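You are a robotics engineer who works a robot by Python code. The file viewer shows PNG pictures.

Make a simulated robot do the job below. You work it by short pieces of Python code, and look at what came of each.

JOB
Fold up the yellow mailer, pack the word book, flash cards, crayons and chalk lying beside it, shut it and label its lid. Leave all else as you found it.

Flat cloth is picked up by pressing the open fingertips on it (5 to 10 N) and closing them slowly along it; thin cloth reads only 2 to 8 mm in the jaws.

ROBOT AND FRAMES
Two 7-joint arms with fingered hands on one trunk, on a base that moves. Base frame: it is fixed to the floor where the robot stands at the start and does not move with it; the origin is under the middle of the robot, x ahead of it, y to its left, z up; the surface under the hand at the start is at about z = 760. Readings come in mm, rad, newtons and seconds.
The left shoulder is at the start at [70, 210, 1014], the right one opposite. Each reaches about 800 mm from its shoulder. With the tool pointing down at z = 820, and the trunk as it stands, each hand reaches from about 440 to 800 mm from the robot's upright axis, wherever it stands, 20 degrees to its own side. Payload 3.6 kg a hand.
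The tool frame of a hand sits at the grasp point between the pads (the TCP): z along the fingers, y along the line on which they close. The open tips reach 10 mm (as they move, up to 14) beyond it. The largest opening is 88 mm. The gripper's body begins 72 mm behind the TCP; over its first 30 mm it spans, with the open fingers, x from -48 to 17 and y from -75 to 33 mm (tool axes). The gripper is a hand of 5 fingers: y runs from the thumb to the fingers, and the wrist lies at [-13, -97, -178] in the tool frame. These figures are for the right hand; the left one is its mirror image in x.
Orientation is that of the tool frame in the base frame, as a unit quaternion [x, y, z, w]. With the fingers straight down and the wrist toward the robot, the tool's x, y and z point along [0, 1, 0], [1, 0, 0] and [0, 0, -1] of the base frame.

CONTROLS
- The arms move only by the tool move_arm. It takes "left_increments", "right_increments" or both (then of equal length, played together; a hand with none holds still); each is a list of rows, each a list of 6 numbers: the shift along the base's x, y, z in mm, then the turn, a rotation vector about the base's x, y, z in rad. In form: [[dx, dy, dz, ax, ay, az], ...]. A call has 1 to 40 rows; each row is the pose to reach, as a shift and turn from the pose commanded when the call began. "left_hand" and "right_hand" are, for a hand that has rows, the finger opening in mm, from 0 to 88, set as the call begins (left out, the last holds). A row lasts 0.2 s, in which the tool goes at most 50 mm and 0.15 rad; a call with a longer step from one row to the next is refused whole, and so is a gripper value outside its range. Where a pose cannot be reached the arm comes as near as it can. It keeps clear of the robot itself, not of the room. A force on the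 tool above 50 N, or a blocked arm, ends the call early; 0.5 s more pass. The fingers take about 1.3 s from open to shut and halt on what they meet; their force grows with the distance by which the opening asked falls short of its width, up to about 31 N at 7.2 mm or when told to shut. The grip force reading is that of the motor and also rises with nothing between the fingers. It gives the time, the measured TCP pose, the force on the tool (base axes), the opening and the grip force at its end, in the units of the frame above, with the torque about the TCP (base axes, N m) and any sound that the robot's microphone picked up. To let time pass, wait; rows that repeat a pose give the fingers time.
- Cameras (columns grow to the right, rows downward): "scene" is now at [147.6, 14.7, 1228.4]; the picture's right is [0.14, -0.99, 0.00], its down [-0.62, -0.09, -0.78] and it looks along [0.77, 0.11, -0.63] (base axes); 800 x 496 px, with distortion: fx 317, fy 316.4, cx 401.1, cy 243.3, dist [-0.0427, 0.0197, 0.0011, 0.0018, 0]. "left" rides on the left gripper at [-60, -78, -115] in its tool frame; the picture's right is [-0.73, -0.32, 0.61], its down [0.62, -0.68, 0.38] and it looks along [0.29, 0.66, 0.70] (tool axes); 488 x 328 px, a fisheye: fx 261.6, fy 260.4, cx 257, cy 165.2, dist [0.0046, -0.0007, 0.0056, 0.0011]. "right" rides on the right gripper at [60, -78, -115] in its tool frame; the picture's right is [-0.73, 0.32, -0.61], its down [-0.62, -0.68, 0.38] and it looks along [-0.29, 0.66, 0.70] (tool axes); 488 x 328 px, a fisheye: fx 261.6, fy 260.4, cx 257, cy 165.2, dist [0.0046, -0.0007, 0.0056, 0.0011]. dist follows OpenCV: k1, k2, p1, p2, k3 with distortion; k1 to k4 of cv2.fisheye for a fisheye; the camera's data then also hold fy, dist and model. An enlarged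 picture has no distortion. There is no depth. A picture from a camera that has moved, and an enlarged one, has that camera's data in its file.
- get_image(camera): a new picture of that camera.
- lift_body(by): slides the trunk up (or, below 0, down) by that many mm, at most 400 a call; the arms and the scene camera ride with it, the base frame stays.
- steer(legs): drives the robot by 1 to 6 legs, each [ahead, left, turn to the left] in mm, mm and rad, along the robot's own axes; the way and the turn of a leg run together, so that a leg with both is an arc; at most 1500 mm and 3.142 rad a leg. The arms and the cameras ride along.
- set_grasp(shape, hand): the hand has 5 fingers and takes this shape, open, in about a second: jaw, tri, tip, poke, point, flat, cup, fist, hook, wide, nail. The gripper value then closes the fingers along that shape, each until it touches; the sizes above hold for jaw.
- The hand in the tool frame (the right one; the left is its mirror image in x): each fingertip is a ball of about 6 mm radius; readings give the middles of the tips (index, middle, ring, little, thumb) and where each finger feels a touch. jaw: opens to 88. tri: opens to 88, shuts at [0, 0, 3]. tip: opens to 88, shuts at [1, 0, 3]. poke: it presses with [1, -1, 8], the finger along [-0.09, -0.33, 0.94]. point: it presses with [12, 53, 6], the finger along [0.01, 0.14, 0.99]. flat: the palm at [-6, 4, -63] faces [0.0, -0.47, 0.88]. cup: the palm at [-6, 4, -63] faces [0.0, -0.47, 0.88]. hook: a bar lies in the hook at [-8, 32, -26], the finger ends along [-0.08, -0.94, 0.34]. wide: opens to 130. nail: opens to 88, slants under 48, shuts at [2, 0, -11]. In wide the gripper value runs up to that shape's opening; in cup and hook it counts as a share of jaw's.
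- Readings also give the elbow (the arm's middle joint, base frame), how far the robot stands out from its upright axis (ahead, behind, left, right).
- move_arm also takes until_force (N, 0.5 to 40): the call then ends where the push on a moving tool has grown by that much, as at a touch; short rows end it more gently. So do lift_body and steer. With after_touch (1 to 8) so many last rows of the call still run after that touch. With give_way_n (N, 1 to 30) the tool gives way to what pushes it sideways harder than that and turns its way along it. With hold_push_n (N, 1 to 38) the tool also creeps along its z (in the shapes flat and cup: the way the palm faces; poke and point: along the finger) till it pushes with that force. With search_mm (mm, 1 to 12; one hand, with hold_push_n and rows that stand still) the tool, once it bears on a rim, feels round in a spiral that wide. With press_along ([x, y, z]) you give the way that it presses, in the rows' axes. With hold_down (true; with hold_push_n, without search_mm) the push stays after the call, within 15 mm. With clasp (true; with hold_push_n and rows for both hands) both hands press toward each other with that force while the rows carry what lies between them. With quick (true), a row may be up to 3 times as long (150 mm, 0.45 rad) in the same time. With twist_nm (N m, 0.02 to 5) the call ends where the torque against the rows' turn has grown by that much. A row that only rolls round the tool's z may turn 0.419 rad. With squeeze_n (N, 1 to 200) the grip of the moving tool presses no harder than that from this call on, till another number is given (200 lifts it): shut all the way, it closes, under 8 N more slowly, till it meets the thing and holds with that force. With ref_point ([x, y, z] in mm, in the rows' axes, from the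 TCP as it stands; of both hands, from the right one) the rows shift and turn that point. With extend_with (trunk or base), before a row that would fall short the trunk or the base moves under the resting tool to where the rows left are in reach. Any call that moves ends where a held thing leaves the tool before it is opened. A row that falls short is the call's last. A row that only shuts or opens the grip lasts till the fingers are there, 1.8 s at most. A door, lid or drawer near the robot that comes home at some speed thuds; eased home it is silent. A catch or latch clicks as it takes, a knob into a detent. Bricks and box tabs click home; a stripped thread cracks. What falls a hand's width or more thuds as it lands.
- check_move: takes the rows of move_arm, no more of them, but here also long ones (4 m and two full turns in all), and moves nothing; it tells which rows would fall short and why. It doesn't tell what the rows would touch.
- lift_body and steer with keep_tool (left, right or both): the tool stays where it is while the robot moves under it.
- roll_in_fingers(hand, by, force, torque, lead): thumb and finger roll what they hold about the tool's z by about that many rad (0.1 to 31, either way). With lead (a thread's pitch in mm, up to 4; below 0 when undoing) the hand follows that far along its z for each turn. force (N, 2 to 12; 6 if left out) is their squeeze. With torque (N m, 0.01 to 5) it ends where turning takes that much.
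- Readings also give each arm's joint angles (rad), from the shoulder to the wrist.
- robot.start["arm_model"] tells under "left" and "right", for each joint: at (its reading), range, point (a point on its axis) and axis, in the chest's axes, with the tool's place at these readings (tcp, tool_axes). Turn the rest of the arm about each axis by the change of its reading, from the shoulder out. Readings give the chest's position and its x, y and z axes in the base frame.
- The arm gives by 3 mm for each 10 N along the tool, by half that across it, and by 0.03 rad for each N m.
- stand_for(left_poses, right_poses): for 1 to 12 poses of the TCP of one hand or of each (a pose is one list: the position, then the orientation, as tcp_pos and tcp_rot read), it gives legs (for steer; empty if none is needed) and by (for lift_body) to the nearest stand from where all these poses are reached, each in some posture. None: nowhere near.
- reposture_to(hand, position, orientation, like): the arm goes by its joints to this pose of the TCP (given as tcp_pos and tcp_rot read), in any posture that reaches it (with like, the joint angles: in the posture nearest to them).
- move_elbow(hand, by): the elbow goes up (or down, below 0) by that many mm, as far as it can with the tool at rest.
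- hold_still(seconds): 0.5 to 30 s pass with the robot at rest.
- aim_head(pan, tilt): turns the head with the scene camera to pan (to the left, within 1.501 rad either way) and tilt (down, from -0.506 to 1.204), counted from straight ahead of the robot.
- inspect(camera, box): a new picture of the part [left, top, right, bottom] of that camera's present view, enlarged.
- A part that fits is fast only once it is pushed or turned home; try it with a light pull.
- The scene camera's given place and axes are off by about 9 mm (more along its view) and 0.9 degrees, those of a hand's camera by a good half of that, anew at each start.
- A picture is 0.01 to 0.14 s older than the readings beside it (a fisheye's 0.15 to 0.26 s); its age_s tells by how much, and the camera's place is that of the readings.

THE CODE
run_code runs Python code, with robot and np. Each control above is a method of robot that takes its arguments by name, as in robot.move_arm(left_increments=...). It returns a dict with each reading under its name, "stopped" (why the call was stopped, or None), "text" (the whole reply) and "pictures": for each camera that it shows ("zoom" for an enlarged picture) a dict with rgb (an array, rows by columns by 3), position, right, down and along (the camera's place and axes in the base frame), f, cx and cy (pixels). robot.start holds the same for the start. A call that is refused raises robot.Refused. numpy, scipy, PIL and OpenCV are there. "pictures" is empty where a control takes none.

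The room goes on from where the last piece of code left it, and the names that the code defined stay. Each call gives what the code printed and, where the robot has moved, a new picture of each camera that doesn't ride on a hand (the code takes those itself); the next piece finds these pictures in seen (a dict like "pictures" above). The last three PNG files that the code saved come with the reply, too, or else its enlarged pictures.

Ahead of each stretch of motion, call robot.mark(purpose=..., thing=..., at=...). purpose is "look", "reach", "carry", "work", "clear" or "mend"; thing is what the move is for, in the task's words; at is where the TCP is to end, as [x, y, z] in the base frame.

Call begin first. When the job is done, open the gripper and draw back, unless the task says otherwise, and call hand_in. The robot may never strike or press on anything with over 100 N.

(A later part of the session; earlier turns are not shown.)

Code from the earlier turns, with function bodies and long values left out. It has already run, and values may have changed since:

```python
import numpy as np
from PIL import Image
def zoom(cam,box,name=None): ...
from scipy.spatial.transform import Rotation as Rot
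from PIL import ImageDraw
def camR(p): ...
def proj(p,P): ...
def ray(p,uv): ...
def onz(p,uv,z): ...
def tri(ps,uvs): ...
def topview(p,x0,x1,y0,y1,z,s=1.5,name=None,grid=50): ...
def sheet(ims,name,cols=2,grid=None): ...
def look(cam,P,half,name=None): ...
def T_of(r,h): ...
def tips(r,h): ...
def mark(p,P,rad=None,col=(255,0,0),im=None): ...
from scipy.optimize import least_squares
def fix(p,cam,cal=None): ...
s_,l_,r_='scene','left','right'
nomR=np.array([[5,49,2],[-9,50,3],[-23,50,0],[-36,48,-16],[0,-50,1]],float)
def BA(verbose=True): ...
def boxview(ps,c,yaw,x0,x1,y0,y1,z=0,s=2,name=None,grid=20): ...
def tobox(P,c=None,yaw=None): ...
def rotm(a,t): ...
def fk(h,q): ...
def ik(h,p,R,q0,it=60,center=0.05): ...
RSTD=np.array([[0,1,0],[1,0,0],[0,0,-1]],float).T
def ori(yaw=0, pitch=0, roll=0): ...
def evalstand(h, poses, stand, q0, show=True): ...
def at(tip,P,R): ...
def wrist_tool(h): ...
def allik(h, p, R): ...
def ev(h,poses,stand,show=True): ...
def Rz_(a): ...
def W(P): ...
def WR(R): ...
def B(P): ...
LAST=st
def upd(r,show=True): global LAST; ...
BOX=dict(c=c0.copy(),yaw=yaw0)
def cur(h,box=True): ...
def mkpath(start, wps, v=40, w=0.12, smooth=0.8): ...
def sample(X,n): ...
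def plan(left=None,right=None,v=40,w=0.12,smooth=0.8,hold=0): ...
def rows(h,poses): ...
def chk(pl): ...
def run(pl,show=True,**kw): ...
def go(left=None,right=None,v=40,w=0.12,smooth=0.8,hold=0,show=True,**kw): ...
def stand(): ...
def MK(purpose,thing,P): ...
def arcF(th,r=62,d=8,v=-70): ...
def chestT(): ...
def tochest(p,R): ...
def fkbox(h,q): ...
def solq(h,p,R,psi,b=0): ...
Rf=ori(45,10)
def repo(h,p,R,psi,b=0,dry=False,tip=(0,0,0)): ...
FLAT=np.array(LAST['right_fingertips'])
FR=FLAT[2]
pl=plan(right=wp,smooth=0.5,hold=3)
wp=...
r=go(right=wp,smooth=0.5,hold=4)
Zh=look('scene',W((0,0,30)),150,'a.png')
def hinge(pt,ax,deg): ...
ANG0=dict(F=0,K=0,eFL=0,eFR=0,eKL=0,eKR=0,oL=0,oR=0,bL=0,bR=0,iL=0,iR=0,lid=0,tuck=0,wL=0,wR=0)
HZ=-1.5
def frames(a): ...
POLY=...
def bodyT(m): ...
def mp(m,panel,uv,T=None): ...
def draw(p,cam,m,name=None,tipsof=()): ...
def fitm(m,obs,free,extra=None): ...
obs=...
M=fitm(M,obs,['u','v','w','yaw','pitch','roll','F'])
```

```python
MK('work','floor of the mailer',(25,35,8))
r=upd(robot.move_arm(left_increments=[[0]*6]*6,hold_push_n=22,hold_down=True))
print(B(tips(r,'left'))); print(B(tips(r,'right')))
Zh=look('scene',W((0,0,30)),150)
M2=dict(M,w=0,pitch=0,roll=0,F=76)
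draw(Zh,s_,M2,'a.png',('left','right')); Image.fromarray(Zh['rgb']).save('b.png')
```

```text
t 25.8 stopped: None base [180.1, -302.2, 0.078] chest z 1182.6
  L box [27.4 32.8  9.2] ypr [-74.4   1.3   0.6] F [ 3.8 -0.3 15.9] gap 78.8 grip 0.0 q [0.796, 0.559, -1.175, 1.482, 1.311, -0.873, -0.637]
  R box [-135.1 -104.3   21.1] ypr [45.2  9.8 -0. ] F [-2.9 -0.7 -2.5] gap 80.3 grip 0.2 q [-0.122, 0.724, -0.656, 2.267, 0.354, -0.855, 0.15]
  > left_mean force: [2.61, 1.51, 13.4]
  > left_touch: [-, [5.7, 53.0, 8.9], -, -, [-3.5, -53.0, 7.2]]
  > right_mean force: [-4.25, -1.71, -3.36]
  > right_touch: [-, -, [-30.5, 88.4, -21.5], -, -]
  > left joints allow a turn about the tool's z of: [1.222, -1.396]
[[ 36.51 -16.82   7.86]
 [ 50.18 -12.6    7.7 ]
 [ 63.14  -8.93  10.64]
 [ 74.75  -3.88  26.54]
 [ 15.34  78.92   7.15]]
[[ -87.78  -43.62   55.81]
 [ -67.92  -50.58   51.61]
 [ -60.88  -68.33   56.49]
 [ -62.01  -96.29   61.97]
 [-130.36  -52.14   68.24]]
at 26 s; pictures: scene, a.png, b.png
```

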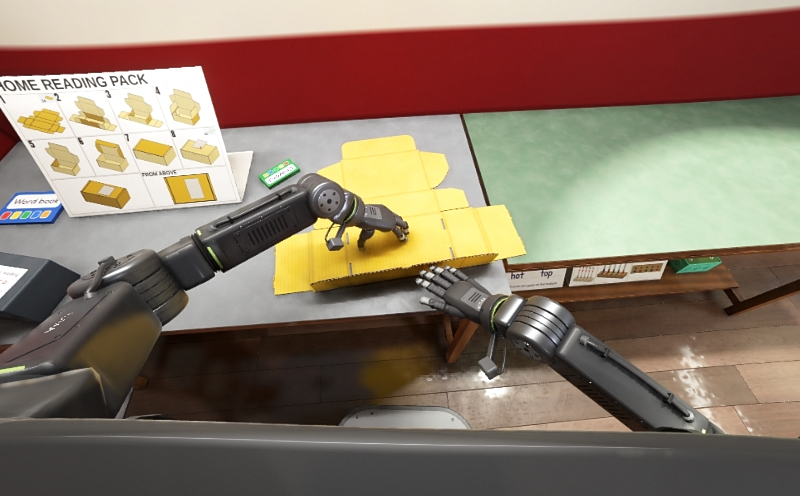

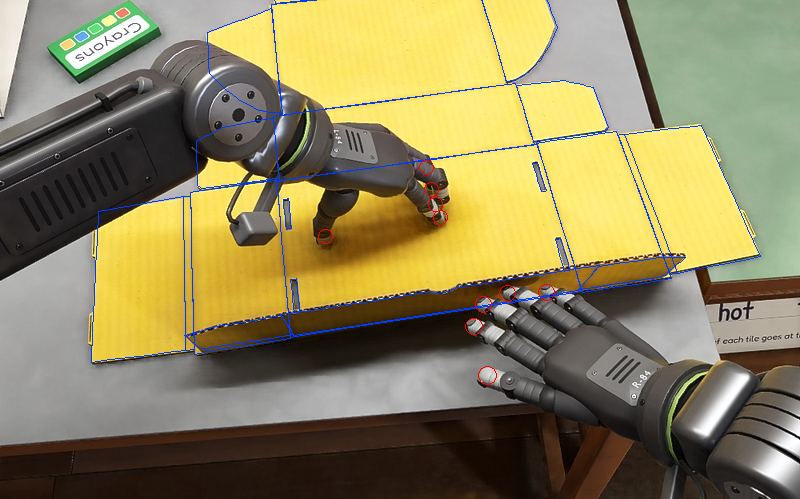

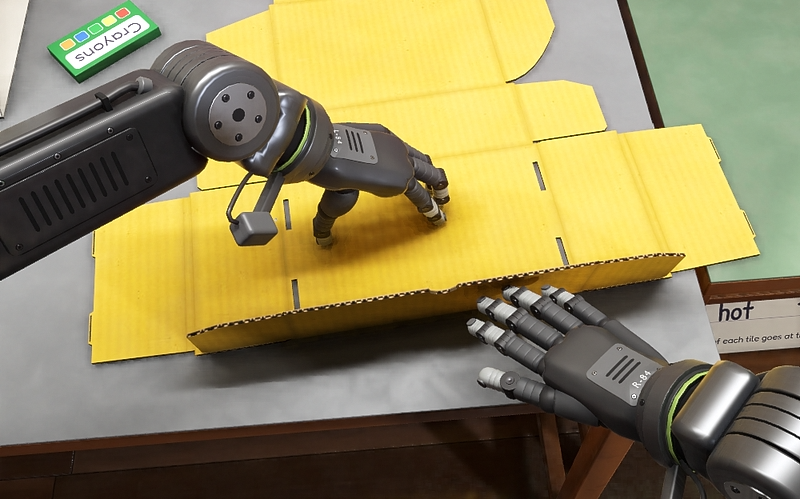

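```python
obs=[(s_,Zh,'base',(40.5,111.75),(287.5,214.5)),(s_,Zh,'base',(-40.5,111.75),(295.5,295)),(s_,Zh,'base',(40.5,-111.75),(539,176)),(s_,Zh,'base',(-40.5,-111.75),(562,252)),
(s_,Zh,'iL',(-71,273.2),(91,362)),(s_,Zh,'iR',(-71,-273.2),(759,256)),(s_,Zh,'iR',(71.5,-273.2),(702,124)),(s_,Zh,'eKR',(134,-187.7),(593,87)),(s_,Zh,'F',(-151.5,-10),(455,286)),(s_,Zh,'eFR',(-146.5,-163),(666,252))]
M=fitm(M2,obs,['u','v','yaw','F'])
def rebase(m):
    c=W((m['u'],m['v'],0)); BOX['c']=c; BOX['yaw']+=np.radians(m['yaw']); m.update(u=0,v=0,yaw=0); print(BOX,'stand',np.round(stand(),1))
rebase(M)
t=B(tips(LAST,'right')); print(t); Rf=cur('right')[1]; print(cur('right')[0]+Rf@FR)
vv=(cur('right')[0]+Rf@FR)[1]
MK('work','front wall of the mailer',at(FR,arcF(115,r=61,d=6,v=vv),Rf)[0])
r=go(right=[at(FR,arcF(t,r=61,d=6,v=vv),Rf)+(10,) for t in (85,95,105,115)],smooth=0.4,hold=3)
print(B(tips(r,'right')))
Zh=look('scene',W((0,0,30)),150)
draw(Zh,s_,dict(M,F=115),'a.png',('left','right')); Image.fromarray(Zh['rgb']).save('b.png')
```

```text
{'u': 25.3, 'v': -2.5, 'yaw': 11.6, 'F': 77.0} res mm [ 0.2 -0.9  0.5  0.4  0.4  0.1  0.8  1.2  0.9  0.4  1.2 -0.9 -0.6 -0.1  0.1 -0.7  1.5 -0.7 -5.1  1.9]
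{'c': array([ 676.88, -245.51,  761.8 ]), 'yaw': np.float64(0.27379664219451255)} stand [-494.    77.9  -11.   420.8]
[[-118.99  -17.6    55.81]
 [-100.92  -28.41   51.61]
 [ -97.59  -47.2    56.49]
 [-104.29  -74.37   61.97]
 [-162.41  -17.43   68.24]]
[-97.14 -47.75  54.88]
t 28.4 stopped: None base [180.1, -302.2, 0.078] chest z 1182.4
  L box [ 9.6 34.   9.4] ypr [-86.1   1.5   0.7] F [ 2.   1.  20.1] gap 79.2 grip 0.0 q [0.796, 0.557, -1.173, 1.478, 1.316, -0.869, -0.646]
  R box [-136.1  -67.6   23.7] ypr [33.6 10.4 -0.3] F [-2.7  1.1  1.7] gap 80.3 grip 0.0 q [0.014, 0.668, -0.677, 2.169, 0.431, -0.878, 0.11]
  > left_mean force: [2.25, 1.54, 21.33]
  > left_touch: [-, [7.1, 52.5, 9.5], -, -, [-3.2, -52.8, 6.8]]
  > right_mean force: [-2.45, -0.2, 1.66]
  > right_touch: [-, -, [-31.0, 90.3, -22.9], -, -]
  > right joints allow a turn about the tool's z of: [1.396, -4.712]
[[ -78.01  -17.67   59.15]
 [ -59.91  -28.47   55.12]
 [ -56.81  -46.07   60.51]
 [ -63.41  -74.45   65.37]
 [-121.57  -17.5    71.09]]
at 29 s; pictures: scene, a.png, b.png
```

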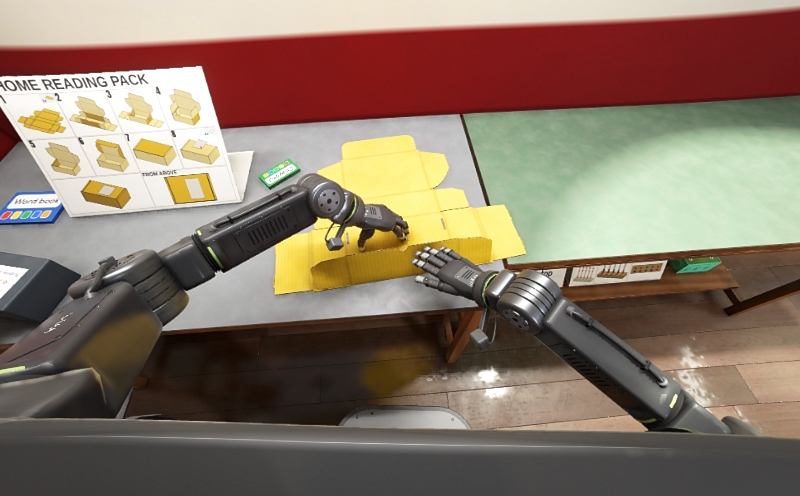

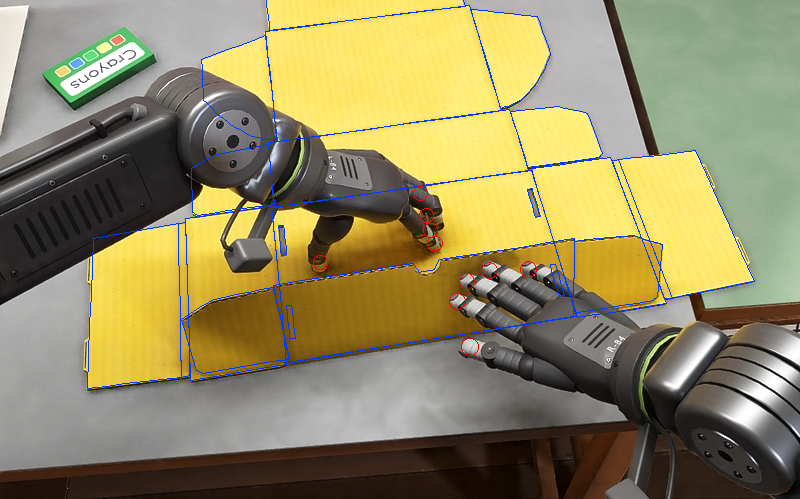

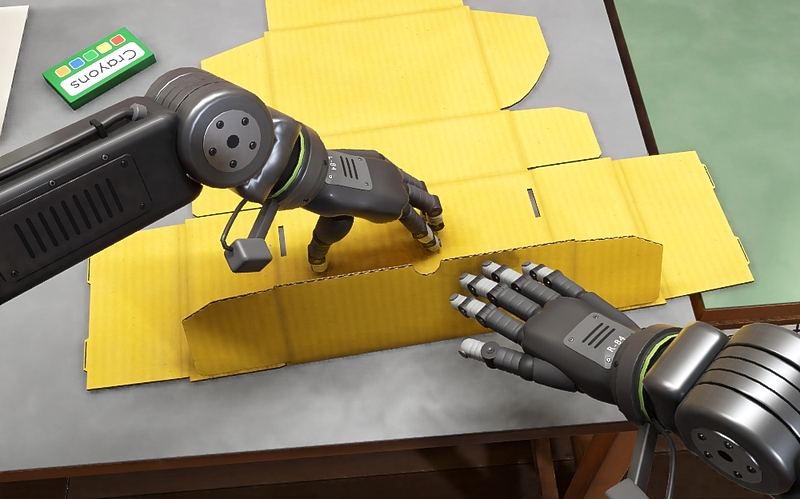

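```python
MK('clear','front wall of the mailer',at(FR,arcF(68,r=62,d=8,v=vv),Rf)[0])
r=go(right=[at(FR,arcF(t,r=62,d=8,v=vv),Rf)+(14,) for t in (100,85,68)],smooth=0.4)
Zh=look('scene',W((0,0,30)),150)
draw(Zh,s_,dict(M,F=85),'a.png',('left','right')); Image.fromarray(Zh['rgb']).save('b.png')
```

```text
t 30.2 stopped: None base [180.1, -302.2, 0.078] chest z 1182.3
  L box [ 9.5 33.6  9. ] ypr [-86.2   1.3   0.6] F [ 2.  -0.2 20.9] gap 78.2 grip 0.0 q [0.798, 0.555, -1.175, 1.477, 1.314, -0.874, -0.642]
  R box [-188.2  -68.1   20. ] ypr [33.1  9.3 -0. ] F [-0.8  0.2  0.3] gap 80.3 grip 0.0 q [-0.155, 0.731, -0.653, 2.286, 0.323, -0.859, 0.169]
  > left_touch: [-, [6.9, 52.0, 9.1], -, -, [-3.2, -53.1, 5.6]]
  > right_touch: [-, -, [-31.6, 87.4, -18.1], -, -]
  > right joints allow a turn about the tool's z of: [1.222, -4.538]
at 30 s; pictures: scene, a.png, b.png
```

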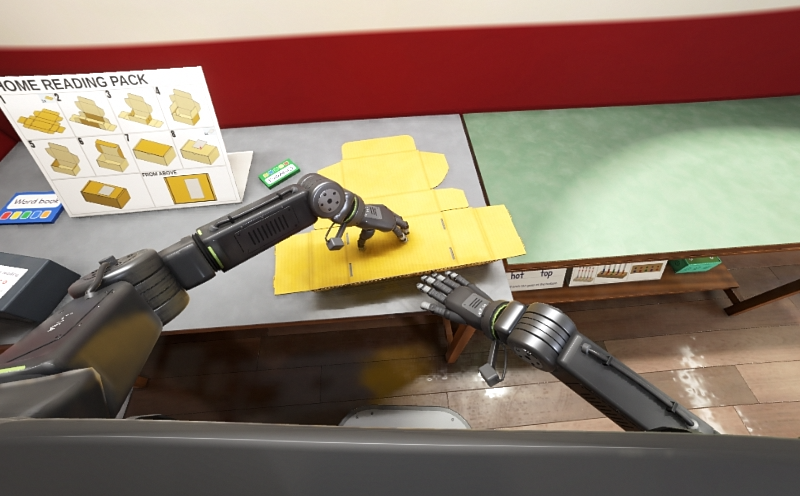

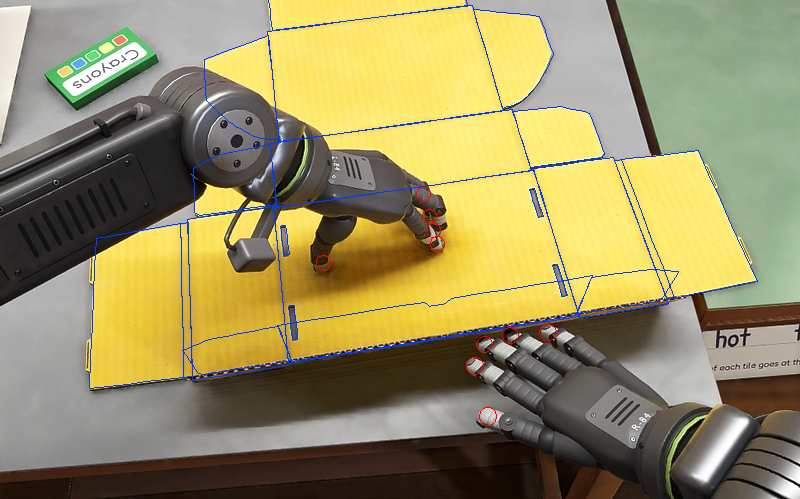

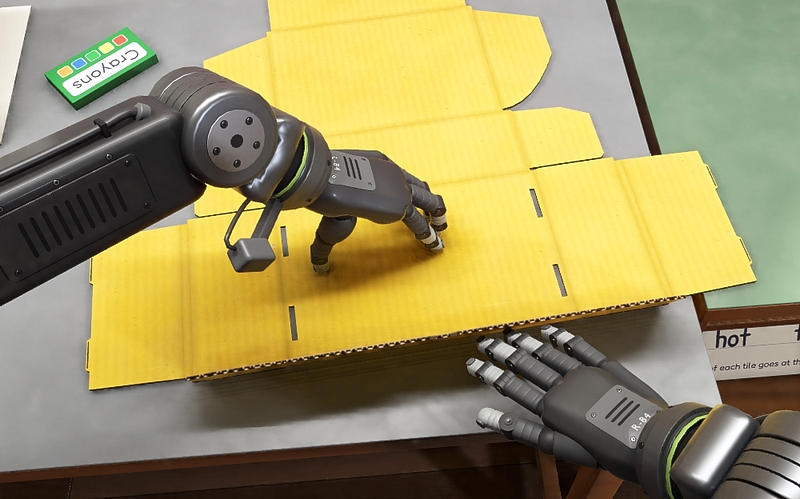

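```python
print(B(tips(LAST,'left')))
pl=plan(right=[at(FR,arcF(t,r=60,d=6,v=vv),Rf)+(16,) for t in (80,95,110,125,140,152)],smooth=0.4,hold=4); chk(pl)
MK('work','front wall of the mailer',pl['right'][-1][0])
r=run(pl); print(B(tips(r,'right')))
Zh=look('scene',W((0,0,30)),150)
draw(Zh,s_,dict(M,F=152),'a.png',('left','right'))
MK('clear','front wall of the mailer',at(FR,arcF(72,r=62,d=8,v=vv),Rf)[0])
r=go(right=[at(FR,arcF(t,r=61,d=8,v=vv),Rf)+(16,) for t in (135,120,105,90,74)],smooth=0.4,hold=3)
Zh=look('scene',W((0,0,30)),150)
draw(Zh,s_,dict(M,F=85),'b.png',('left','right'))
```

```text
[[  8.2  -16.83   7.66]
 [ 21.53 -15.43   8.69]
 [ 35.88 -14.54  10.44]
 [ 48.28 -11.97  26.34]
 [  7.03  81.21   6.95]]
11 rows: every row is in reach
right fingertips at the last pose, as now bent (base frame): [[636.0, -275.0, 793.0], [656.0, -280.0, 790.0], [665.0, -298.0, 798.0], [666.0, -326.0, 799.0], [594.0, -287.0, 807.0]]
t 35.2 stopped: None base [180.1, -302.2, 0.078] chest z 1181.1
  L box [ 9.  33.8  9.3] ypr [-86.    1.5   1. ] F [ 6.   0.9 21.8] gap 78.5 grip 0.0 q [0.794, 0.555, -1.173, 1.471, 1.314, -0.867, -0.649]
  R box [-108.5  -65.4    2. ] ypr [34.8 12.  -0.6] F [-14.5  -1.1  10.2] gap 80.3 grip 0.0 q [0.089, 0.625, -0.719, 2.011, 0.489, -0.775, 0.033]
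  > left_mean force: [4.96, 2.67, 19.85]
  > left_touch: [-, [6.8, 52.1, 8.8], -, -, [-2.1, -53.3, 6.1]]
  > right_mean force: [-13.15, -6.25, 9.14]
  > right_touch: [-, [-11.2, 94.0, -15.1], [-29.9, 86.7, -19.8], -, -]
  > right joints allow a turn about the tool's z of: [1.222, -4.363]
[[-52.34 -14.77  39.57]
 [-35.2  -23.83  38.16]
 [-30.73 -44.3   41.35]
 [-36.76 -71.33  45.47]
 [-96.19 -15.62  50.37]]
t 37.8 stopped: None base [180.1, -302.2, 0.078] chest z 1182.8
  L box [ 8.3 36.2  8.8] ypr [-86.1   1.5   0.8] F [ 3.4  2.5 22.6] gap 78.1 grip 0.0 q [0.794, 0.557, -1.171, 1.477, 1.318, -0.869, -0.651]
  R box [-178.8  -70.3   17. ] ypr [33.2  7.5  0.6] F [-0.3  0.1  0.6] gap 80.3 grip 0.0 q [-0.091, 0.721, -0.674, 2.251, 0.37, -0.899, 0.168]
  > left_mean force: [3.16, 3.29, 23.18]
  > left_touch: [-, [6.7, 52.1, 8.7], -, -, [-3.5, -53.1, 5.3]]
  > right_mean force: [0.02, 0.18, 0.14]
  > right joints allow a turn about the tool's z of: [1.222, -4.712]
at 38 s; pictures: scene, a.png, b.png
```

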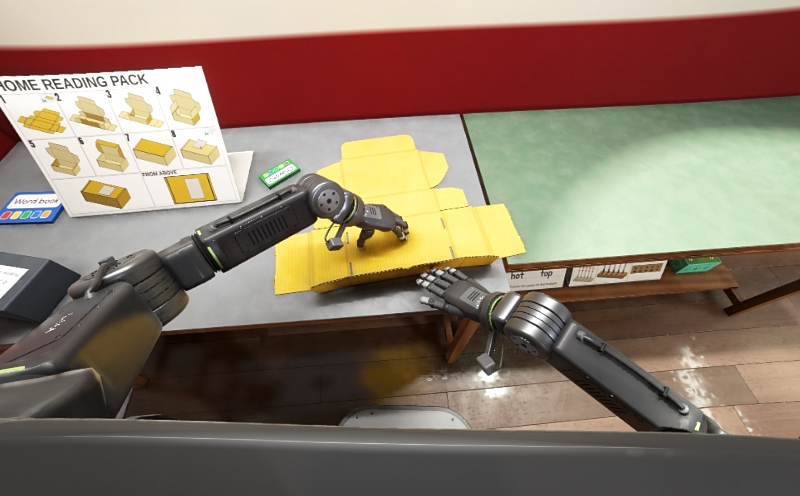

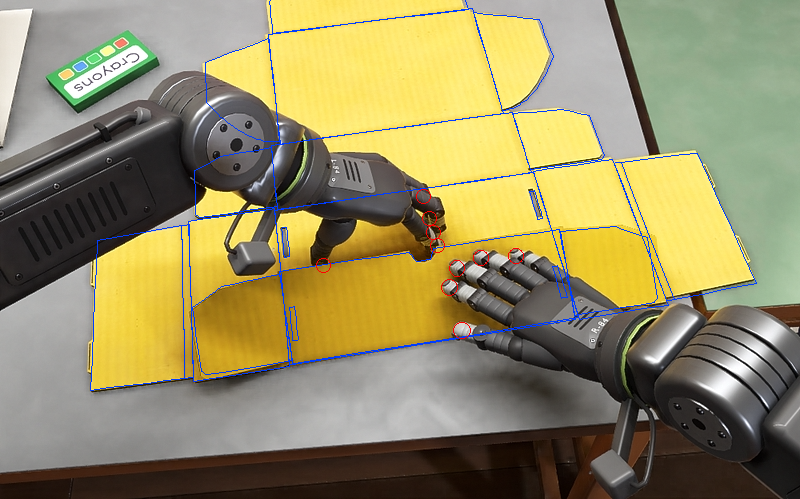

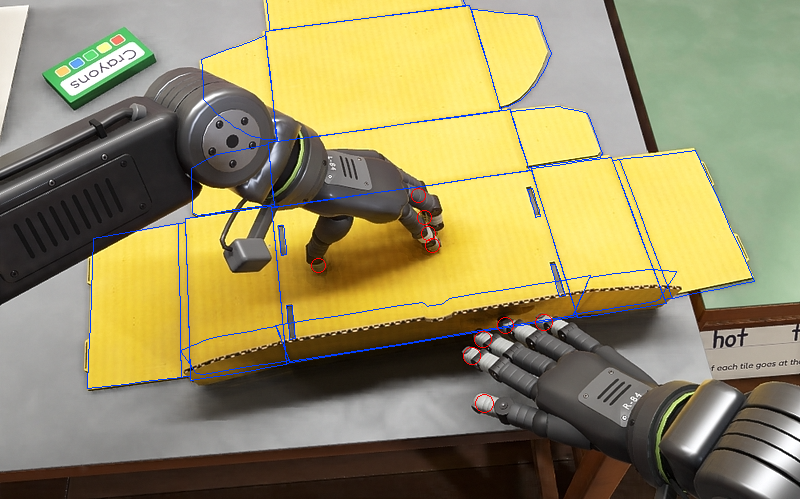

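```python
obs=[(s_,Zh,'F',(-151.5,-10),(447,314)),(s_,Zh,'F',(-151.5,10),(421,319)),(s_,Zh,'base',(40.5,111.75),(281,240)),(s_,Zh,'base',(-40.5,111.75),(291,322)),(s_,Zh,'base',(40.5,-111.75),(532,201)),(s_,Zh,'base',(-40.5,-111.75),(556,278))]
M=fitm(dict(M,F=77),obs,['F','u','v','yaw'])
M.update(u=0,v=0,yaw=0)
MCP=np.array([[6,26,-61],[-9,27,-60],[-23,24,-62],[-37,17,-65]],float)
def seg(a,b,ra,rb,n): return [np.r_[np.array(a)*(1-t)+np.array(b)*t,ra*(1-t)+rb*t] for t in np.linspace(0,1,n)]
def handspheres(h,shape,gap=88,tp=None):
    S=[];N=[]
    def add(name,L): S.extend(L); N.extend([name]*len(L))
    if tp is None:
        if shape=='flat': tp=FLAT
        else:
            k=gap/88; tp=(1-k)*np.array([[5,6,3],[-9,6,3],[-23,6,0],[-36,8,-10],[0,-7,3]])+k*nomR; tp[:,2]+=4*np.sin(np.pi*k)
    for i,nm in enumerate(('index','middle','ring','little')):
        a,b=MCP[i],np.array(tp[i],float); L=(72,76,72,62)[i]; d=np.linalg.norm(b-a); e=(b-a)/d; nrm=np.array([0,e[2],-e[1]]); nrm/=np.linalg.norm(nrm)
        sag=np.sqrt(max(L*L-d*d,0))*0.42
        add(nm+'_tip',[np.r_[b,6.5]])
        add(nm,[np.r_[a+(b-a)*t+nrm*sag*4*t*(1-t),8.5-2*t] for t in np.linspace(0,0.88,7)])
    tb=np.array([12,-25,-82.]) if shape=='flat' else np.array([2,-30,-78.]); b=np.array(tp[4],float)
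    add('thumb_tip',[np.r_[b,7]]); add('thumb',seg(tb,tb+(b-tb)*0.88+([6,0,0] if shape=='flat' else [0,-2,0]),14,7.5,7))
    for x in (5,-14,-33): add('palm',seg((x,14,-70),(x*0.7-4,-38,-103),12,17,5))
    add('wrist',seg((-13,-55,-122),(-13,-97,-178),37,45,3)); add('cam',[np.array([64,-86,-124,23.])])
    S=np.array(S)
    if h=='left': S[:,0]*=-1
    return S,np.array(N)
def polydist(poly,XY):
    A=np.array(poly,float); Bq=np.roll(A,-1,0); E=Bq-A; D=XY[:,None]-A
    t=np.clip((D*E).sum(2)/(E*E).sum(1),0,1); d=np.linalg.norm(D-t[...,None]*E,axis=2).min(1)
    c=((A[:,1]>XY[:,None,1])!=(Bq[:,1]>XY[:,None,1]))&(XY[:,None,0]<E[:,0]*(XY[:,None,1]-A[:,1])/np.where(E[:,1]==0,1e-9,E[:,1])+A[:,0])
    return np.where(c.sum(1)%2==1,0,d)
def clear(HS,pose,m,thr=4,panels=None,table=True):
    S,N=HS; X=pose[0]+S[:,:3]@pose[1].T; T=frames(m); Bd=bodyT(m); out={}
    for k in (panels or POLY):
        Ti=np.linalg.inv(Bd@T[k]); Y=X@Ti[:3,:3].T+Ti[:3,3]
        d=np.hypot(polydist(POLY[k],Y[:,:2]),Y[:,2]+1.5)-1.5-S[:,3]
        for nm in set(N[d<thr]): out[(str(nm),k)]=round(float(d[N==nm].min()),1)
    if table:
        d=X[:,2]+3-S[:,3]
        for nm in set(N[d<thr]): out[(str(nm),'table')]=round(float(d[N==nm].min()),1)
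    return out
def showc(o): return ' '.join('%s/%s:%g'%(a,b,d) for (a,b),d in sorted(o.items(),key=lambda x:x[1]))
HF=handspheres('right','flat'); HJL=handspheres('left','jaw',80)
def drawhand(p,cam,h,HS,I):
    P,R=T_of(LAST,h); q=fix(p,cam)
    for s in HS[0]: mark(q,P+R@s[:3],s[3],(0,255,255),I)
    return I
Zw=look('scene',W((-60,-20,60)),190); I=Image.fromarray(Zw['rgb']); drawhand(Zw,s_,'right',HF,I); drawhand(Zw,s_,'left',HJL,I); I.save('a.png')
for stn in [(-470,-20,0,420),(-440,-40,0,420),(-440,-40,0,500),(-470,-60,0,350)]:
    print(stn)
    ev('left',[((-82,-40,9),ori(0,0)),((-82,-40,9),ori(-25,0)),((-88,-60,50),ori(0,13)),((-88,-60,80),ori(0,13,-20))],stn)
```

```text
{'F': 74.9, 'u': 1.2, 'v': 1.8, 'yaw': 0.1} res mm [ 2.2 -0.1  1.2 -0.5 -0.5 -0.5 -1.8 -0.6 -0.3  0.8 -0.7  0.9]
(-470, -20, 0, 420)
    [-82 -40   9] | - m0.13 psi 117 [104..117] | + m0.13 psi 117 [104..117]
    [-82 -40   9] | - m0.33 psi 108 [-3..128] | + m0.06 psi 126 [95..128]
    [-88 -60  50] | - m0.02 psi 0 [] | + m0.02 psi 0 []
    [-88 -60  80] | - m0.26 psi -9 [-9..27] | + m0.17 psi -9 [-9..27]
(-440, -40, 0, 420)
    [-82 -40   9] | - m0.08 psi 119 [113..119] | + m0.08 psi 119 [113..119]
    [-82 -40   9] | - m0.26 psi 108 [-9..128] | + m-0.01 psi 128 []
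    [-88 -60  50] | - m0.08 psi -9 [-9..-3] | + m0.08 psi -9 [-9..-3]
    [-88 -60  80] | - m0.23 psi -15 [-15..23] | + m0.19 psi -9 [-15..23]
(-440, -40, 0, 500)
    [-82 -40   9] | - m0.27 psi -9 [-9..113] | + m0.25 psi -9 [-9..113]
    [-82 -40   9] | - m0.42 psi -9 [-9..122] | + m-0.12 psi -9 []
    [-88 -60  50] | - m0.36 psi -15 [-15..18] | + m0.36 psi -15 [-15..18]
    [-88 -60  80] | - m0.46 psi -15 [-21..59] | + m0.26 psi 2 [-21..59]
(-470, -60, 0, 350)
    [-82 -40   9] | - m0.17 psi 128 [110..128] | + m0.17 psi 128 [110..128]
    [-82 -40   9] | - m0.30 psi 108 [63..128] | + m0.15 psi 108 [63..128]
    [-88 -60  50] | - m-0.15 psi 122 [] | + m-0.15 psi 122 []
    [-88 -60  80] | - m-0.01 psi 128 [] | + m-0.01 psi 128 []
at 40 s; pictures: a.png
```

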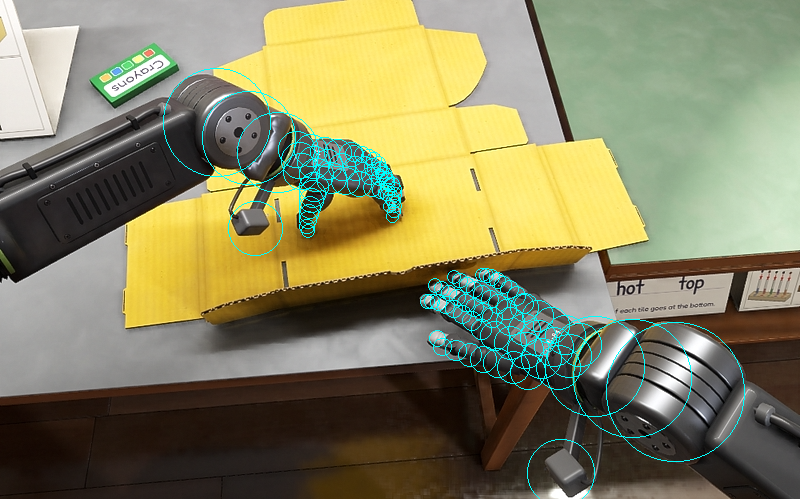

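```python
FM=FLAT[1]
def arcK(th,r=56,d=8,v=-88):
    t=np.radians(th); return np.array([76.5+r*np.cos(t)+d*np.sin(t),v,-1.5+r*np.sin(t)-d*np.cos(t)])
def fdori(f,d):
    f=np.array(f,float); f/=np.linalg.norm(f); d=np.array(d,float); d-=f*(d@f); d/=np.linalg.norm(d)
    ft=np.array([0,.883,.469]); dt=np.array([0,.469,-.883])
    return np.array([f,d,np.cross(f,d)]).T@np.array([ft,dt,np.cross(ft,dt)])
def kori(th,al,be,ga=0):
    t=np.radians(th); n=np.array([-np.sin(t),0,np.cos(t)]); rad=np.array([np.cos(t),0,np.sin(t)]); a,b=np.radians([al,be])
    f=(np.array([0,1,0])*np.cos(b)-rad*np.sin(b))*np.cos(a)+n*np.sin(a)
    return rotm(f,np.radians(ga))@fdori(f,n)
SCH=[(15,-10,-10),(30,-4,0),(45,6,18),(60,14,28),(75,18,34),(90,20,36),(110,28,32),(130,38,26),(150,46,16)]
posesK=[]
for th,al,be in SCH:
    R=kori(th,al,be); ps=at(FM,arcK(th),R); posesK.append(ps)
    e=Rot.from_matrix(R@RSTD.T).as_euler('ZXY',degrees=True)
    print(th,np.round([e[0],-e[2],e[1]]),'wrist',np.round(ps[0]+R@wrist_tool('right')),showc(clear(HF,ps,dict(M,K=th))))
```

```text
15 [ 80.  21. -15.] wrist [  72. -312.   89.] ring/eKR:-8.5 ring/K:-7.8 middle/eKR:-7.3 index/K:-6.9 middle/K:-6.7 thumb_tip/eKR:-6.4 little_tip/wR:-6.1 little/wR:-4.9 thumb/oR:-4.9 thumb_tip/oR:-3.9 thumb/eKR:-3.6 index_tip/K:-2.9 ring/lid:-2.6 ring_tip/K:-2.2 thumb_tip/table:-2.1 thumb/table:-1.9 ring_tip/lid:-1.6 index_tip/table:-0.7 middle_tip/K:-0 ring/wR:0.4 thumb_tip/base:1.6 middle_tip/table:1.8 index/eKR:1.9 cam/iR:1.9 thumb_tip/K:2.5 middle/table:3.8 ring_tip/wR:3.9
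30 [ 90.  24. -30.] wrist [  95. -324.   84.] cam/table:-13.2 thumb/eKR:-10.3 middle/eKR:-8.6 ring/eKR:-8.2 little/wR:-8 index/K:-7.8 ring/K:-5.7 thumb_tip/eKR:-5.6 middle/K:-5.4 cam/iR:-3.7 index/eKR:-3.1 little_tip/wR:-3.1 ring/lid:-3 thumb/table:-2.9 palm/eKR:-2.3 index_tip/K:-1.9 thumb_tip/table:-1.6 ring_tip/K:-1.3 ring_tip/lid:-1.2 ring/wR:-1.2 thumb/oR:-0.8 middle_tip/K:-0 little_tip/lid:2.6 thumb_tip/oR:3.2
45 [115.  17. -42.] wrist [ 156. -320.  109.] index/eKR:-8.6 little/wR:-8 index/K:-4.8 palm/eKR:-3.6 middle/eKR:-2.8 ring/wR:-2.2 middle/K:-1.3 ring/lid:-0.9 little/lid:-0.7 index_tip/K:-0.1 middle_tip/K:0 ring_tip/K:0.1 ring/K:0.1 ring_tip/lid:0.1 palm/wR:1.7 little_tip/lid:2 thumb/eKR:2.2 cam/table:2.2 little_tip/wR:2.4 thumb_tip/eKR:2.8 ring/eKR:3.7
60 [137.   3. -50.] wrist [ 174. -305.  144.] index/eKR:-6 index/K:-2.2 middle_tip/K:-0 little/wR:0.2 middle/K:0.8 index_tip/K:1.2 ring_tip/K:1.3 ring_tip/lid:1.3 little/lid:2 ring/lid:2 middle/eKR:2.7 ring/K:2.8 ring/wR:3.3
75 [159. -18. -53.] wrist [ 155. -290.  180.] index/eKR:-3.3 index/K:-0.9 middle_tip/K:0 middle/K:1.4 ring_tip/K:1.8 ring_tip/lid:1.8 index_tip/K:1.9 ring/lid:3.1 little/wR:4
90 [180. -42. -54.] wrist [ 114. -285.  201.] index/eKR:-1.9 index/K:-0.3 middle_tip/K:0 middle/K:1.7 ring_tip/K:2.1 ring_tip/lid:2.1 index_tip/K:2.3 ring/lid:3.7
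110 [-151.  -69.  -53.] wrist [  81. -289.  197.] middle_tip/K:-0 index/eKR:2.2 index/K:2.3 middle/K:3 ring_tip/K:3.2 ring_tip/lid:3.2 index_tip/K:3.6
130 [-127.  -86.  -44.] wrist [  62. -288.  191.] middle_tip/K:0
150 [-108.  -97.  -29.] wrist [  47. -287.  180.] middle_tip/K:-0
at 40 s; pictures: none, as the robot has not moved
```

```python
from scipy.optimize import minimize
def dists(HS,pose,m,panels):
    S,N=HS; X=pose[0]+S[:,:3]@pose[1].T; T=frames(m); Bd=bodyT(m); out={}
    for k in panels:
        Ti=np.linalg.inv(Bd@T[k]); Y=X@Ti[:3,:3].T+Ti[:3,3]; out[k]=(polydist(POLY[k],Y[:,:2]),Y[:,2]+1.5)
    return X,out
def behind(HS,pose,m,panels):
    # depth by which spheres reach through the panels, hand being on the outer side
    X,o=dists(HS,pose,m,panels); r=HS[0][:,3]; res={}
    for k,(d,z) in o.items():
        res[k]=np.where(d<r,z+np.sqrt(np.maximum(r*r-d*d,0))+1.5,-50)
    return X,res
prev=None; posesK=[]; THS=[12,22,34,46,60,75,90,110,130,150]
for th in THS:
    m=dict(M,K=th); a0=np.interp(th,[s[0] for s in SCH],[s[1] for s in SCH]); b0=np.interp(th,[12,30,45,60,90,150],[-5,8,18,26,34,20])
    def cost(x):
        R=kori(th,*x[:3]); ps=at(FM,arcK(th,d=8+x[3]),R); X,o=behind(HF,ps,m,['K','eKR','wR','lid']); r=HF[0][:,3]
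        c=sum(wt*np.maximum(o[k].max(),0)**2 for k,wt in (('eKR',0.3),('wR',0.3),('lid',1)))+o['K'].max()**2*2
        low=np.where(HF[1]=='cam',14,np.where(np.char.endswith(HF[1].astype(str),'tip'),1,4))
        c+=5*np.sum(np.maximum(low-(X[:,2]-r+np.where(X[:,0]>85,3,0)),0)**2)
        return c+0.02*((x[0]-a0)**2+(x[1]-b0)**2+x[2]**2)
    s=minimize(cost,[a0,b0,0,2],method='Nelder-Mead',options=dict(maxiter=400,xatol=.2,fatol=.05,initial_simplex=np.array([a0,b0,0,2])+np.r_[np.zeros((1,4)),np.eye(4)*5]))
    R=kori(th,*s.x[:3]); ps=at(FM,arcK(th,d=8+s.x[3]),R); posesK.append(ps); X,o=behind(HF,ps,m,['K','eKR','wR','lid'])
    print(th,s.x.round(0),'tip',arcK(th,d=8+s.x[3]).round(0),'wrist',np.round(ps[0]+R@wrist_tool('right')),{k:round(float(v.max()),1) for k,v in o.items()},showc(clear(HF,ps,m,8,['oR','iR'])))
```

```text
12 [ 4. 45.  8. -1.] tip [133. -88.   3.] wrist [ 301. -253.   77.] {'K': 12.4, 'eKR': 15.8, 'wR': 14.3, 'lid': 6.1} middle_tip/table:-0.4 ring_tip/table:1 middle/table:1.2 index_tip/table:1.5 ring/table:2.5 little_tip/table:2.9 thumb_tip/table:4.4 thumb/table:5.1 index/table:7 little/table:7.4
22 [ 8. 43.  8.  8.] tip [134. -88.   5.] wrist [ 291. -259.   90.] {'K': 1.4, 'eKR': 4.6, 'wR': -0.3, 'lid': -6.9} index_tip/table:1.3 middle_tip/table:1.4 thumb_tip/table:2.9 middle/table:3.5 thumb/table:3.6 ring_tip/table:5.6 index/table:7.2 ring/table:7.5
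34 [ 3. 22. 13. 13.] tip [135. -88.  12.] wrist [ 201. -308.  103.] {'K': -0.5, 'eKR': 4.1, 'wR': -7.8, 'lid': -15.2} thumb_tip/table:3.6 thumb/table:4 index_tip/table:5.2
46 [10. 25.  7.  7.] tip [126. -88.  28.] wrist [ 195. -308.  117.] {'K': -0.5, 'eKR': 3.4, 'wR': -7.5, 'lid': -10.3} 
60 [20. 27.  0.  1.] tip [112. -88.  43.] wrist [ 193. -306.  126.] {'K': -0.2, 'eKR': 1.5, 'wR': -6.6, 'lid': -2.9} 
75 [21. 30. -2.  0.] tip [ 99. -88.  51.] wrist [ 164. -300.  159.] {'K': -0.1, 'eKR': 0.6, 'wR': -5.5, 'lid': -1.7} 
90 [22. 34. -1.  0.] tip [ 85. -88.  54.] wrist [ 124. -289.  192.] {'K': -0.0, 'eKR': 0.3, 'wR': -7.1, 'lid': -2.1} 
110 [28. 29. -0. -0.] tip [ 65. -88.  54.] wrist [  84. -295.  188.] {'K': 0.0, 'eKR': -2.2, 'wR': -11.8, 'lid': -3.2} 
130 [38. 25. -0. -0.] tip [ 47. -88.  47.] wrist [  65. -291.  187.] {'K': 0.0, 'eKR': -6.9, 'wR': -15.9, 'lid': -4.5} 
150 [46. 20.  0. -0.] tip [ 32. -88.  33.] wrist [  35. -282.  186.] {'K': 0.0, 'eKR': -10.9, 'wR': -19.1, 'lid': -5.4}
at 40 s; pictures: none, as the robot has not moved
```

```python
SCH=[(14,-10,-4,14,9),(24,-6,3,18,14),(35,0,12,14,16),(47,8,19,7,13),(60,17,25,0,9),(75,21,30,0,8),(90,22,33,0,8),(110,28,29,0,8),(130,38,25,0,8),(150,46,20,0,8)]
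posesK=[]
for th,al,be,ga,d in SCH:
    R=kori(th,al,be,ga); ps=at(FM,arcK(th,d=d),R); posesK.append(ps); m=dict(M,K=th); X,o=behind(HF,ps,m,['K','eKR','wR','lid'])
    print(th,'tip',arcK(th,d=d).round(0),'wrist',np.round(ps[0]+R@wrist_tool('right')),{k:round(float(v.max()),1) for k,v in o.items()},showc(clear(HF,ps,m,8,['oR','iR'])))
Rin=kori(0,-11,-4,0); pin=[at(FM,(128,-215,10),Rin),at(FM,(132,-88,7),Rin)]
for ps in pin: print(showc(clear(HF,ps,M,10,['oR','iR'])))
Lp=[((-82,-45,9),ori(-10,0)),((-90,-60,50),ori(0,10,-10)),((-88,-60,95),ori(0,10,-15))]
best=[]
for u in (-380,-420,-460):
  for v in (-40,-110,-180):
    for hd in (0,12,24):
      for w in (360,420,480):
        stn=(u,v,hd,w); a=ev('right',pin+posesK[::2]+[posesK[3]],stn,False)[:,0].min()
        if a<0: continue
        b=ev('left',Lp,stn,False)[:,0].min(); best.append((round(min(a,b),2),round(a,2),round(b,2),stn))
best.sort(reverse=True)
for b in best[:14]: print(b)
```

```text
14 tip [133. -88.   3.] wrist [ 110. -316.   95.] {'K': 23.1, 'eKR': 40.7, 'wR': 8.3, 'lid': -0.9} middle_tip/table:-0.2 ring_tip/table:1.8 middle/table:2.1 index_tip/table:2.5 ring/table:4 little_tip/table:5.4 thumb_tip/oR:6.9 thumb/oR:6.9
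24 tip [133. -88.   8.] wrist [ 131. -320.   92.] {'K': 13.5, 'eKR': 28.0, 'wR': 1.9, 'lid': -7.7} middle_tip/table:5 index_tip/table:5.3 middle/table:7 thumb_tip/table:7.3 thumb/oR:7.6 thumb/table:8
35 tip [132. -88.  18.] wrist [ 155. -320.   99.] {'K': 7.7, 'eKR': 13.2, 'wR': -1.0, 'lid': -9.3} thumb/table:5.8 thumb_tip/table:5.9
47 tip [124. -88.  31.] wrist [ 170. -317.  110.] {'K': 3.6, 'eKR': 7.4, 'wR': -3.0, 'lid': -7.1} cam/table:6
60 tip [112. -88.  42.] wrist [ 180. -310.  126.] {'K': 0.3, 'eKR': 2.9, 'wR': -4.0, 'lid': -2.7} 
75 tip [ 99. -88.  51.] wrist [ 164. -299.  162.] {'K': -0.0, 'eKR': 1.4, 'wR': -6.5, 'lid': -2.3} 
90 tip [ 84. -88.  54.] wrist [ 123. -291.  190.] {'K': 0.0, 'eKR': 0.9, 'wR': -7.4, 'lid': -2.4} 
110 tip [ 65. -88.  54.] wrist [  84. -295.  187.] {'K': 0.0, 'eKR': -2.2, 'wR': -11.7, 'lid': -3.2} 
130 tip [ 47. -88.  47.] wrist [  64. -290.  188.] {'K': -0.0, 'eKR': -6.9, 'wR': -16.1, 'lid': -4.5} 
150 tip [ 32. -88.  33.] wrist [  35. -282.  186.] {'K': 0.0, 'eKR': -11.0, 'wR': -19.1, 'lid': -5.4} 
middle_tip/table:6.5 ring_tip/table:8.8 middle/table:9.2 index_tip/table:9.6
middle_tip/table:3.5 ring_tip/table:5.8 middle/table:6.2 index_tip/table:6.6 ring/table:8.3
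(np.float64(0.24), np.float64(0.27), np.float64(0.24), (-380, -180, 24, 480))
(np.float64(0.24), np.float64(0.24), np.float64(0.31), (-460, -180, 24, 420))
(np.float64(0.21), np.float64(0.27), np.float64(0.21), (-460, -180, 24, 360))
(np.float64(0.19), np.float64(0.35), np.float64(0.19), (-420, -180, 24, 420))
(np.float64(0.19), np.float64(0.28), np.float64(0.19), (-460, -110, 24, 360))
(np.float64(0.19), np.float64(0.19), np.float64(0.31), (-380, -110, 24, 480))
(np.float64(0.16), np.float64(0.32), np.float64(0.16), (-380, -110, 24, 420))
(np.float64(0.16), np.float64(0.16), np.float64(0.35), (-420, -180, 24, 480))
(np.float64(0.16), np.float64(0.16), np.float64(0.24), (-460, -110, 24, 420))
(np.float64(0.14), np.float64(0.26), np.float64(0.14), (-420, -110, 24, 420))
(np.float64(0.14), np.float64(0.2), np.float64(0.14), (-420, -110, 12, 420))
(np.float64(0.14), np.float64(0.19), np.float64(0.14), (-380, -180, 12, 480))
(np.float64(0.13), np.float64(0.2), np.float64(0.13), (-460, -110, 12, 360))
(np.float64(0.13), np.float64(0.13), np.float64(0.22), (-380, -110, 12, 480))
at 40 s; pictures: none, as the robot has not moved
```

```python
stn=stand(); hd=np.radians(stn[2])
c2=np.array([stn[0]+478*np.cos(hd)-25*np.sin(hd),stn[1]+478*np.sin(hd)+25*np.cos(hd),0]); y2=hd-np.radians(23); print(c2,np.degrees(y2),W(c2))
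def f2(ps): return (c2+Rz_(y2)@np.array(ps[0],float),Rz_(y2)@ps[1])
SCH=[(24,-7,12,20,14),(35,0,14,14,16),(47,8,19,7,13),(60,17,24,0,9),(75,21,30,0,8),(90,22,33,0,8),(110,28,29,0,8),(130,38,25,0,8),(150,46,20,0,8)]
posesK=[at(FM,arcK(th,d=d),kori(th,al,be,ga)) for th,al,be,ga,d in SCH]
Rin=kori(0,-11,11,0); pin=[at(FM,(158,-215,110),Rin),at(FM,(158,-215,10),Rin),at(FM,(134,-88,7),Rin)]
ev('right',[f2(p) for p in pin+posesK],stn)
def onF(m,r,v,n=0): return mp(m,'F',[(-76.5-r,v,-1.5+n)])[0]
for v,ro,pi_ in ((-50,-25,12),(-35,-35,12),(-35,-30,5)):
    g=(onF(M,55,v),ori(0,pi_,0)); g=(g[0],rotm(np.array([np.cos(np.radians(pi_)),0,np.sin(np.radians(pi_))]),np.radians(ro))@g[1])
    print(v,ro,pi_,showc(clear(handspheres('left','jaw',3),g,M,8)))
    g2=(g[0]+[0,0,45],rotm(np.array([1.,0,0]),np.radians(-7))@g[1])
    ev('left',[(g[0]+[0,25,45],g[1]),g,f2(g2)],stn)
for u,yw,pt in ((-80,-10,0),(-78,0,0),(-76,-10,-5)):
    hp=((u,-45,9),ori(yw,pt)); ev('left',[f2(hp)],stn); print(showc(clear(HJL,(np.array(hp[0]),hp[1]),dict(M,K=148),8)))
```

```text
[-19.7   10.77   0.  ] -34.04127852709171 [ 655.   -240.46  761.8 ]
    [ -50. -327.   69.] | - m0.34 psi 99 [59..113] | + m0.42 psi 119 [59..128]
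    [ -50. -327.  -31.] | - m0.25 psi 99 [54..110] | + m0.30 psi 128 [54..128]
    [   1. -208.  -34.] | - m0.49 psi 86 [20..108] | + m0.59 psi 117 [20..128]
    [   1. -207.  -33.] | - m0.58 psi 81 [14..108] | + m0.72 psi 108 [14..128]
    [  19. -212.  -28.] | - m0.59 psi 74 [5..128] | + m0.74 psi 108 [5..128]
    [  39. -214.   -9.] | - m0.54 psi 74 [9..122] | + m0.68 psi 110 [9..128]
    [  53. -207.   16.] | - m0.34 psi 54 [14..128] | + m0.61 psi 110 [14..128]
    [  53. -199.   45.] | - m0.36 psi 50 [18..128] | + m0.78 psi 104 [18..128]
    [  42. -189.   71.] | - m0.41 psi 54 [11..128] | + m0.98 psi 95 [11..128]
    [  26. -171.   91.] | - m0.39 psi 117 [14..128] | + m0.85 psi 68 [2..128]
    [  12. -146.  103.] | - m0.44 psi 113 [2..128] | + m0.77 psi 63 [2..128]
    [  -8. -119.  109.] | - m0.56 psi 108 [2..128] | + m0.67 psi 54 [2..128]
-50 -25 12 ring_tip/F:-1.1 middle_tip/F:-0.9 index_tip/F:-0.6 thumb_tip/F:0.1 little_tip/F:1 thumb/F:3.7 index/F:6.2 ring/F:6.4 little/F:6.7 middle/F:7.8
    [-91. -25.  97.] | - m0.23 psi -3 [-3..32] | + m0.13 psi -3 [-3..29]
    [-91. -50.  52.] | - m0.36 psi -3 [-3..122] | + m0.20 psi -3 [-3..41]
    [-123.   20.   97.] | - m0.27 psi 9 [-6..126] | + m0.27 psi 27 [11..126]
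-35 -35 12 ring_tip/F:-1.2 middle_tip/F:-0.9 index_tip/F:-0.5 thumb_tip/F:0.1 little_tip/F:0.7 thumb/F:3.7 index/F:6.2 ring/F:6.2 little/F:6.4 middle/F:7.7
    [-91. -10.  97.] | - m0.30 psi -9 [-9..119] | + m-0.01 psi 36 []
    [-91. -35.  52.] | - m0.48 psi -3 [-9..117] | + m0.09 psi 29 [-3..68]
    [-115.   33.   97.] | - m0.36 psi 18 [-3..119] | + m0.36 psi 50 [23..126]
-35 -30 5 ring_tip/F:-2.7 middle_tip/F:-1.9 index_tip/F:-0.7 little_tip/F:-0.5 thumb_tip/F:0.3 thumb/F:2.7 ring/F:5.3 little/F:5.8 index/F:6.6 middle/F:7.2
    [-91. -10.  97.] | - m0.19 psi -3 [-3..126] | + m-0.09 psi -3 []
    [-91. -35.  52.] | - m0.35 psi -6 [-6..122] | + m-0.02 psi -6 []
    [-115.   33.   97.] | - m0.33 psi 29 [0..126] | + m0.33 psi 36 [11..126]
    [-111.   18.    9.] | - m0.43 psi 99 [-3..128] | + m-0.02 psi 83 []
wrist/tuck:-36.6 wrist/lid:-16.5 palm/lid:-14.5 palm/tuck:-12.7 cam/tuck:-4.9 little/lid:-3.4 ring/lid:-3.2 middle/lid:-1.8 middle_tip/base:-1.6 index_tip/base:-0.7 index/lid:-0.7 ring_tip/base:1.4 middle_tip/table:1.4 index_tip/table:2.3 thumb/F:2.6 thumb_tip/table:2.7 ring_tip/table:4.4 middle/base:7.6
    [-110.   17.    9.] | - m0.32 psi 104 [-6..128] | + m0.00 psi 119 []
wrist/tuck:-37.2 wrist/lid:-15.6 palm/lid:-12.7 palm/tuck:-12.5 cam/tuck:-9.7 index/lid:-2.5 ring/lid:-2.3 middle/lid:-2.2 middle_tip/base:-1.6 little/lid:-1.2 index_tip/base:-0.7 thumb/F:0.9 ring_tip/base:1.4 middle_tip/table:1.4 index_tip/table:2.3 thumb_tip/table:2.7 ring_tip/table:4.4 thumb/lid:7.2 middle/base:7.6
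    [-108.   16.    9.] | - m0.45 psi 101 [-3..128] | + m0.15 psi 95 [47..128]
wrist/tuck:-25.1 wrist/lid:-20.7 cam/tuck:-18.7 palm/lid:-16 palm/tuck:-8.2 little/lid:-6.9 ring/lid:-6.1 middle_tip/base:-5.6 thumb/F:-4.8 index_tip/base:-4.6 middle/lid:-4.4 index/lid:-3.4 ring_tip/base:-2.6 middle_tip/table:-2.6 index_tip/table:-1.6 ring_tip/table:0.4 thumb/lid:0.5 middle/base:3.3 index/base:3.9 ring/base:6.1 middle/table:6.3 thumb_tip/table:6.7 index/table:6.9
at 40 s; pictures: none, as the robot has not moved
```

```python
def lean(R,deg): return rotm(R[:,1],np.radians(deg))@R   # turn about the pinch axis
Rg=lean(ori(0,14),-33); pg=onF(M,55,-38)
plA=plan(left=[((5,38,50),cur('left')[1],25),((-45,25,115),ori(-30,8,-20)),(pg-Rg[:,2]*52,Rg),(pg,Rg,18)],
         right=[at(FM,(-125,-90,100),ori(40,10)),f2(at(FM,(158,-215,115),Rin))],v=35,w=0.125)
chk(plA)
HJ50=handspheres('left','jaw',50)
for k,(a,b) in enumerate(zip(plA['left'],plA['right'])):
    Xa=a[0]+HJ50[0][:,:3]@a[1].T; Xb=b[0]+HF[0][:,:3]@b[1].T
    dd=(np.linalg.norm(Xa[:,None]-Xb,axis=2)-HJ50[0][:,3][:,None]-HF[0][:,3]).min()
    print(k,np.round(a[0]),round(dd),showc(clear(HJ50,a,M,8)),'|',showc(clear(HF,b,M,8)))
```

```text
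20 rows: every row is in reach
left fingertips at the last pose, as now bent (base frame): [[647.0, -300.0, 815.0], [646.0, -288.0, 807.0], [644.0, -275.0, 802.0], [635.0, -257.0, 807.0], [553.0, -319.0, 792.0]]
right fingertips at the last pose, as now bent (base frame): [[718.0, -501.0, 879.0], [737.0, -495.0, 873.0], [755.0, -505.0, 878.0], [770.0, -528.0, 882.0], [689.0, -535.0, 888.0]]
0 [ 8. 36. 11.] 96 thumb_tip/base:-2.2 middle_tip/base:-1 index_tip/base:-0.7 thumb_tip/table:0.8 middle_tip/table:2 ring_tip/base:2.2 index_tip/table:2.3 ring_tip/table:5.2 thumb/base:7.3 middle/base:7.3 index/base:7.6 | ring_tip/F:-0.8 little_tip/F:3.5 middle_tip/F:3.7 ring/F:4.3 little/F:5.9
1 [ 7. 37. 28.] 98  | ring_tip/F:-0.4 little_tip/F:3.8 middle_tip/F:4.3 ring/F:4.7 little/F:6.2
2 [ 4. 37. 48.] 104  | ring_tip/F:0.6 little_tip/F:4.4 middle_tip/F:5.6 ring/F:5.7
3 [-1. 36. 58.] 113  | ring_tip/F:3.2 middle_tip/F:7.8
4 [-7. 35. 65.] 123  | 
5 [-13.  33.  73.] 132  | 
6 [-18.  32.  80.] 137  | 
7 [-24.  30.  88.] 139  | 
8 [-30.  29.  95.] 142  | 
9 [-35.  27. 103.] 148  | 
10 [-41.  26. 110.] 156  | 
11 [-50.  22. 112.] 164  | 
12 [-63.  14. 108.] 169  | 
13 [-77.   5. 103.] 176  | 
14 [-90.  -3.  98.] 185  | 
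15 [-99. -12.  90.] 196  | 
16 [-97. -21.  77.] 204  | 
17 [-94. -31.  63.] 209  | 
18 [-91. -37.  53.] 209  | 
19 [-91. -38.  52.] 209  |
at 42 s; pictures: scene
```

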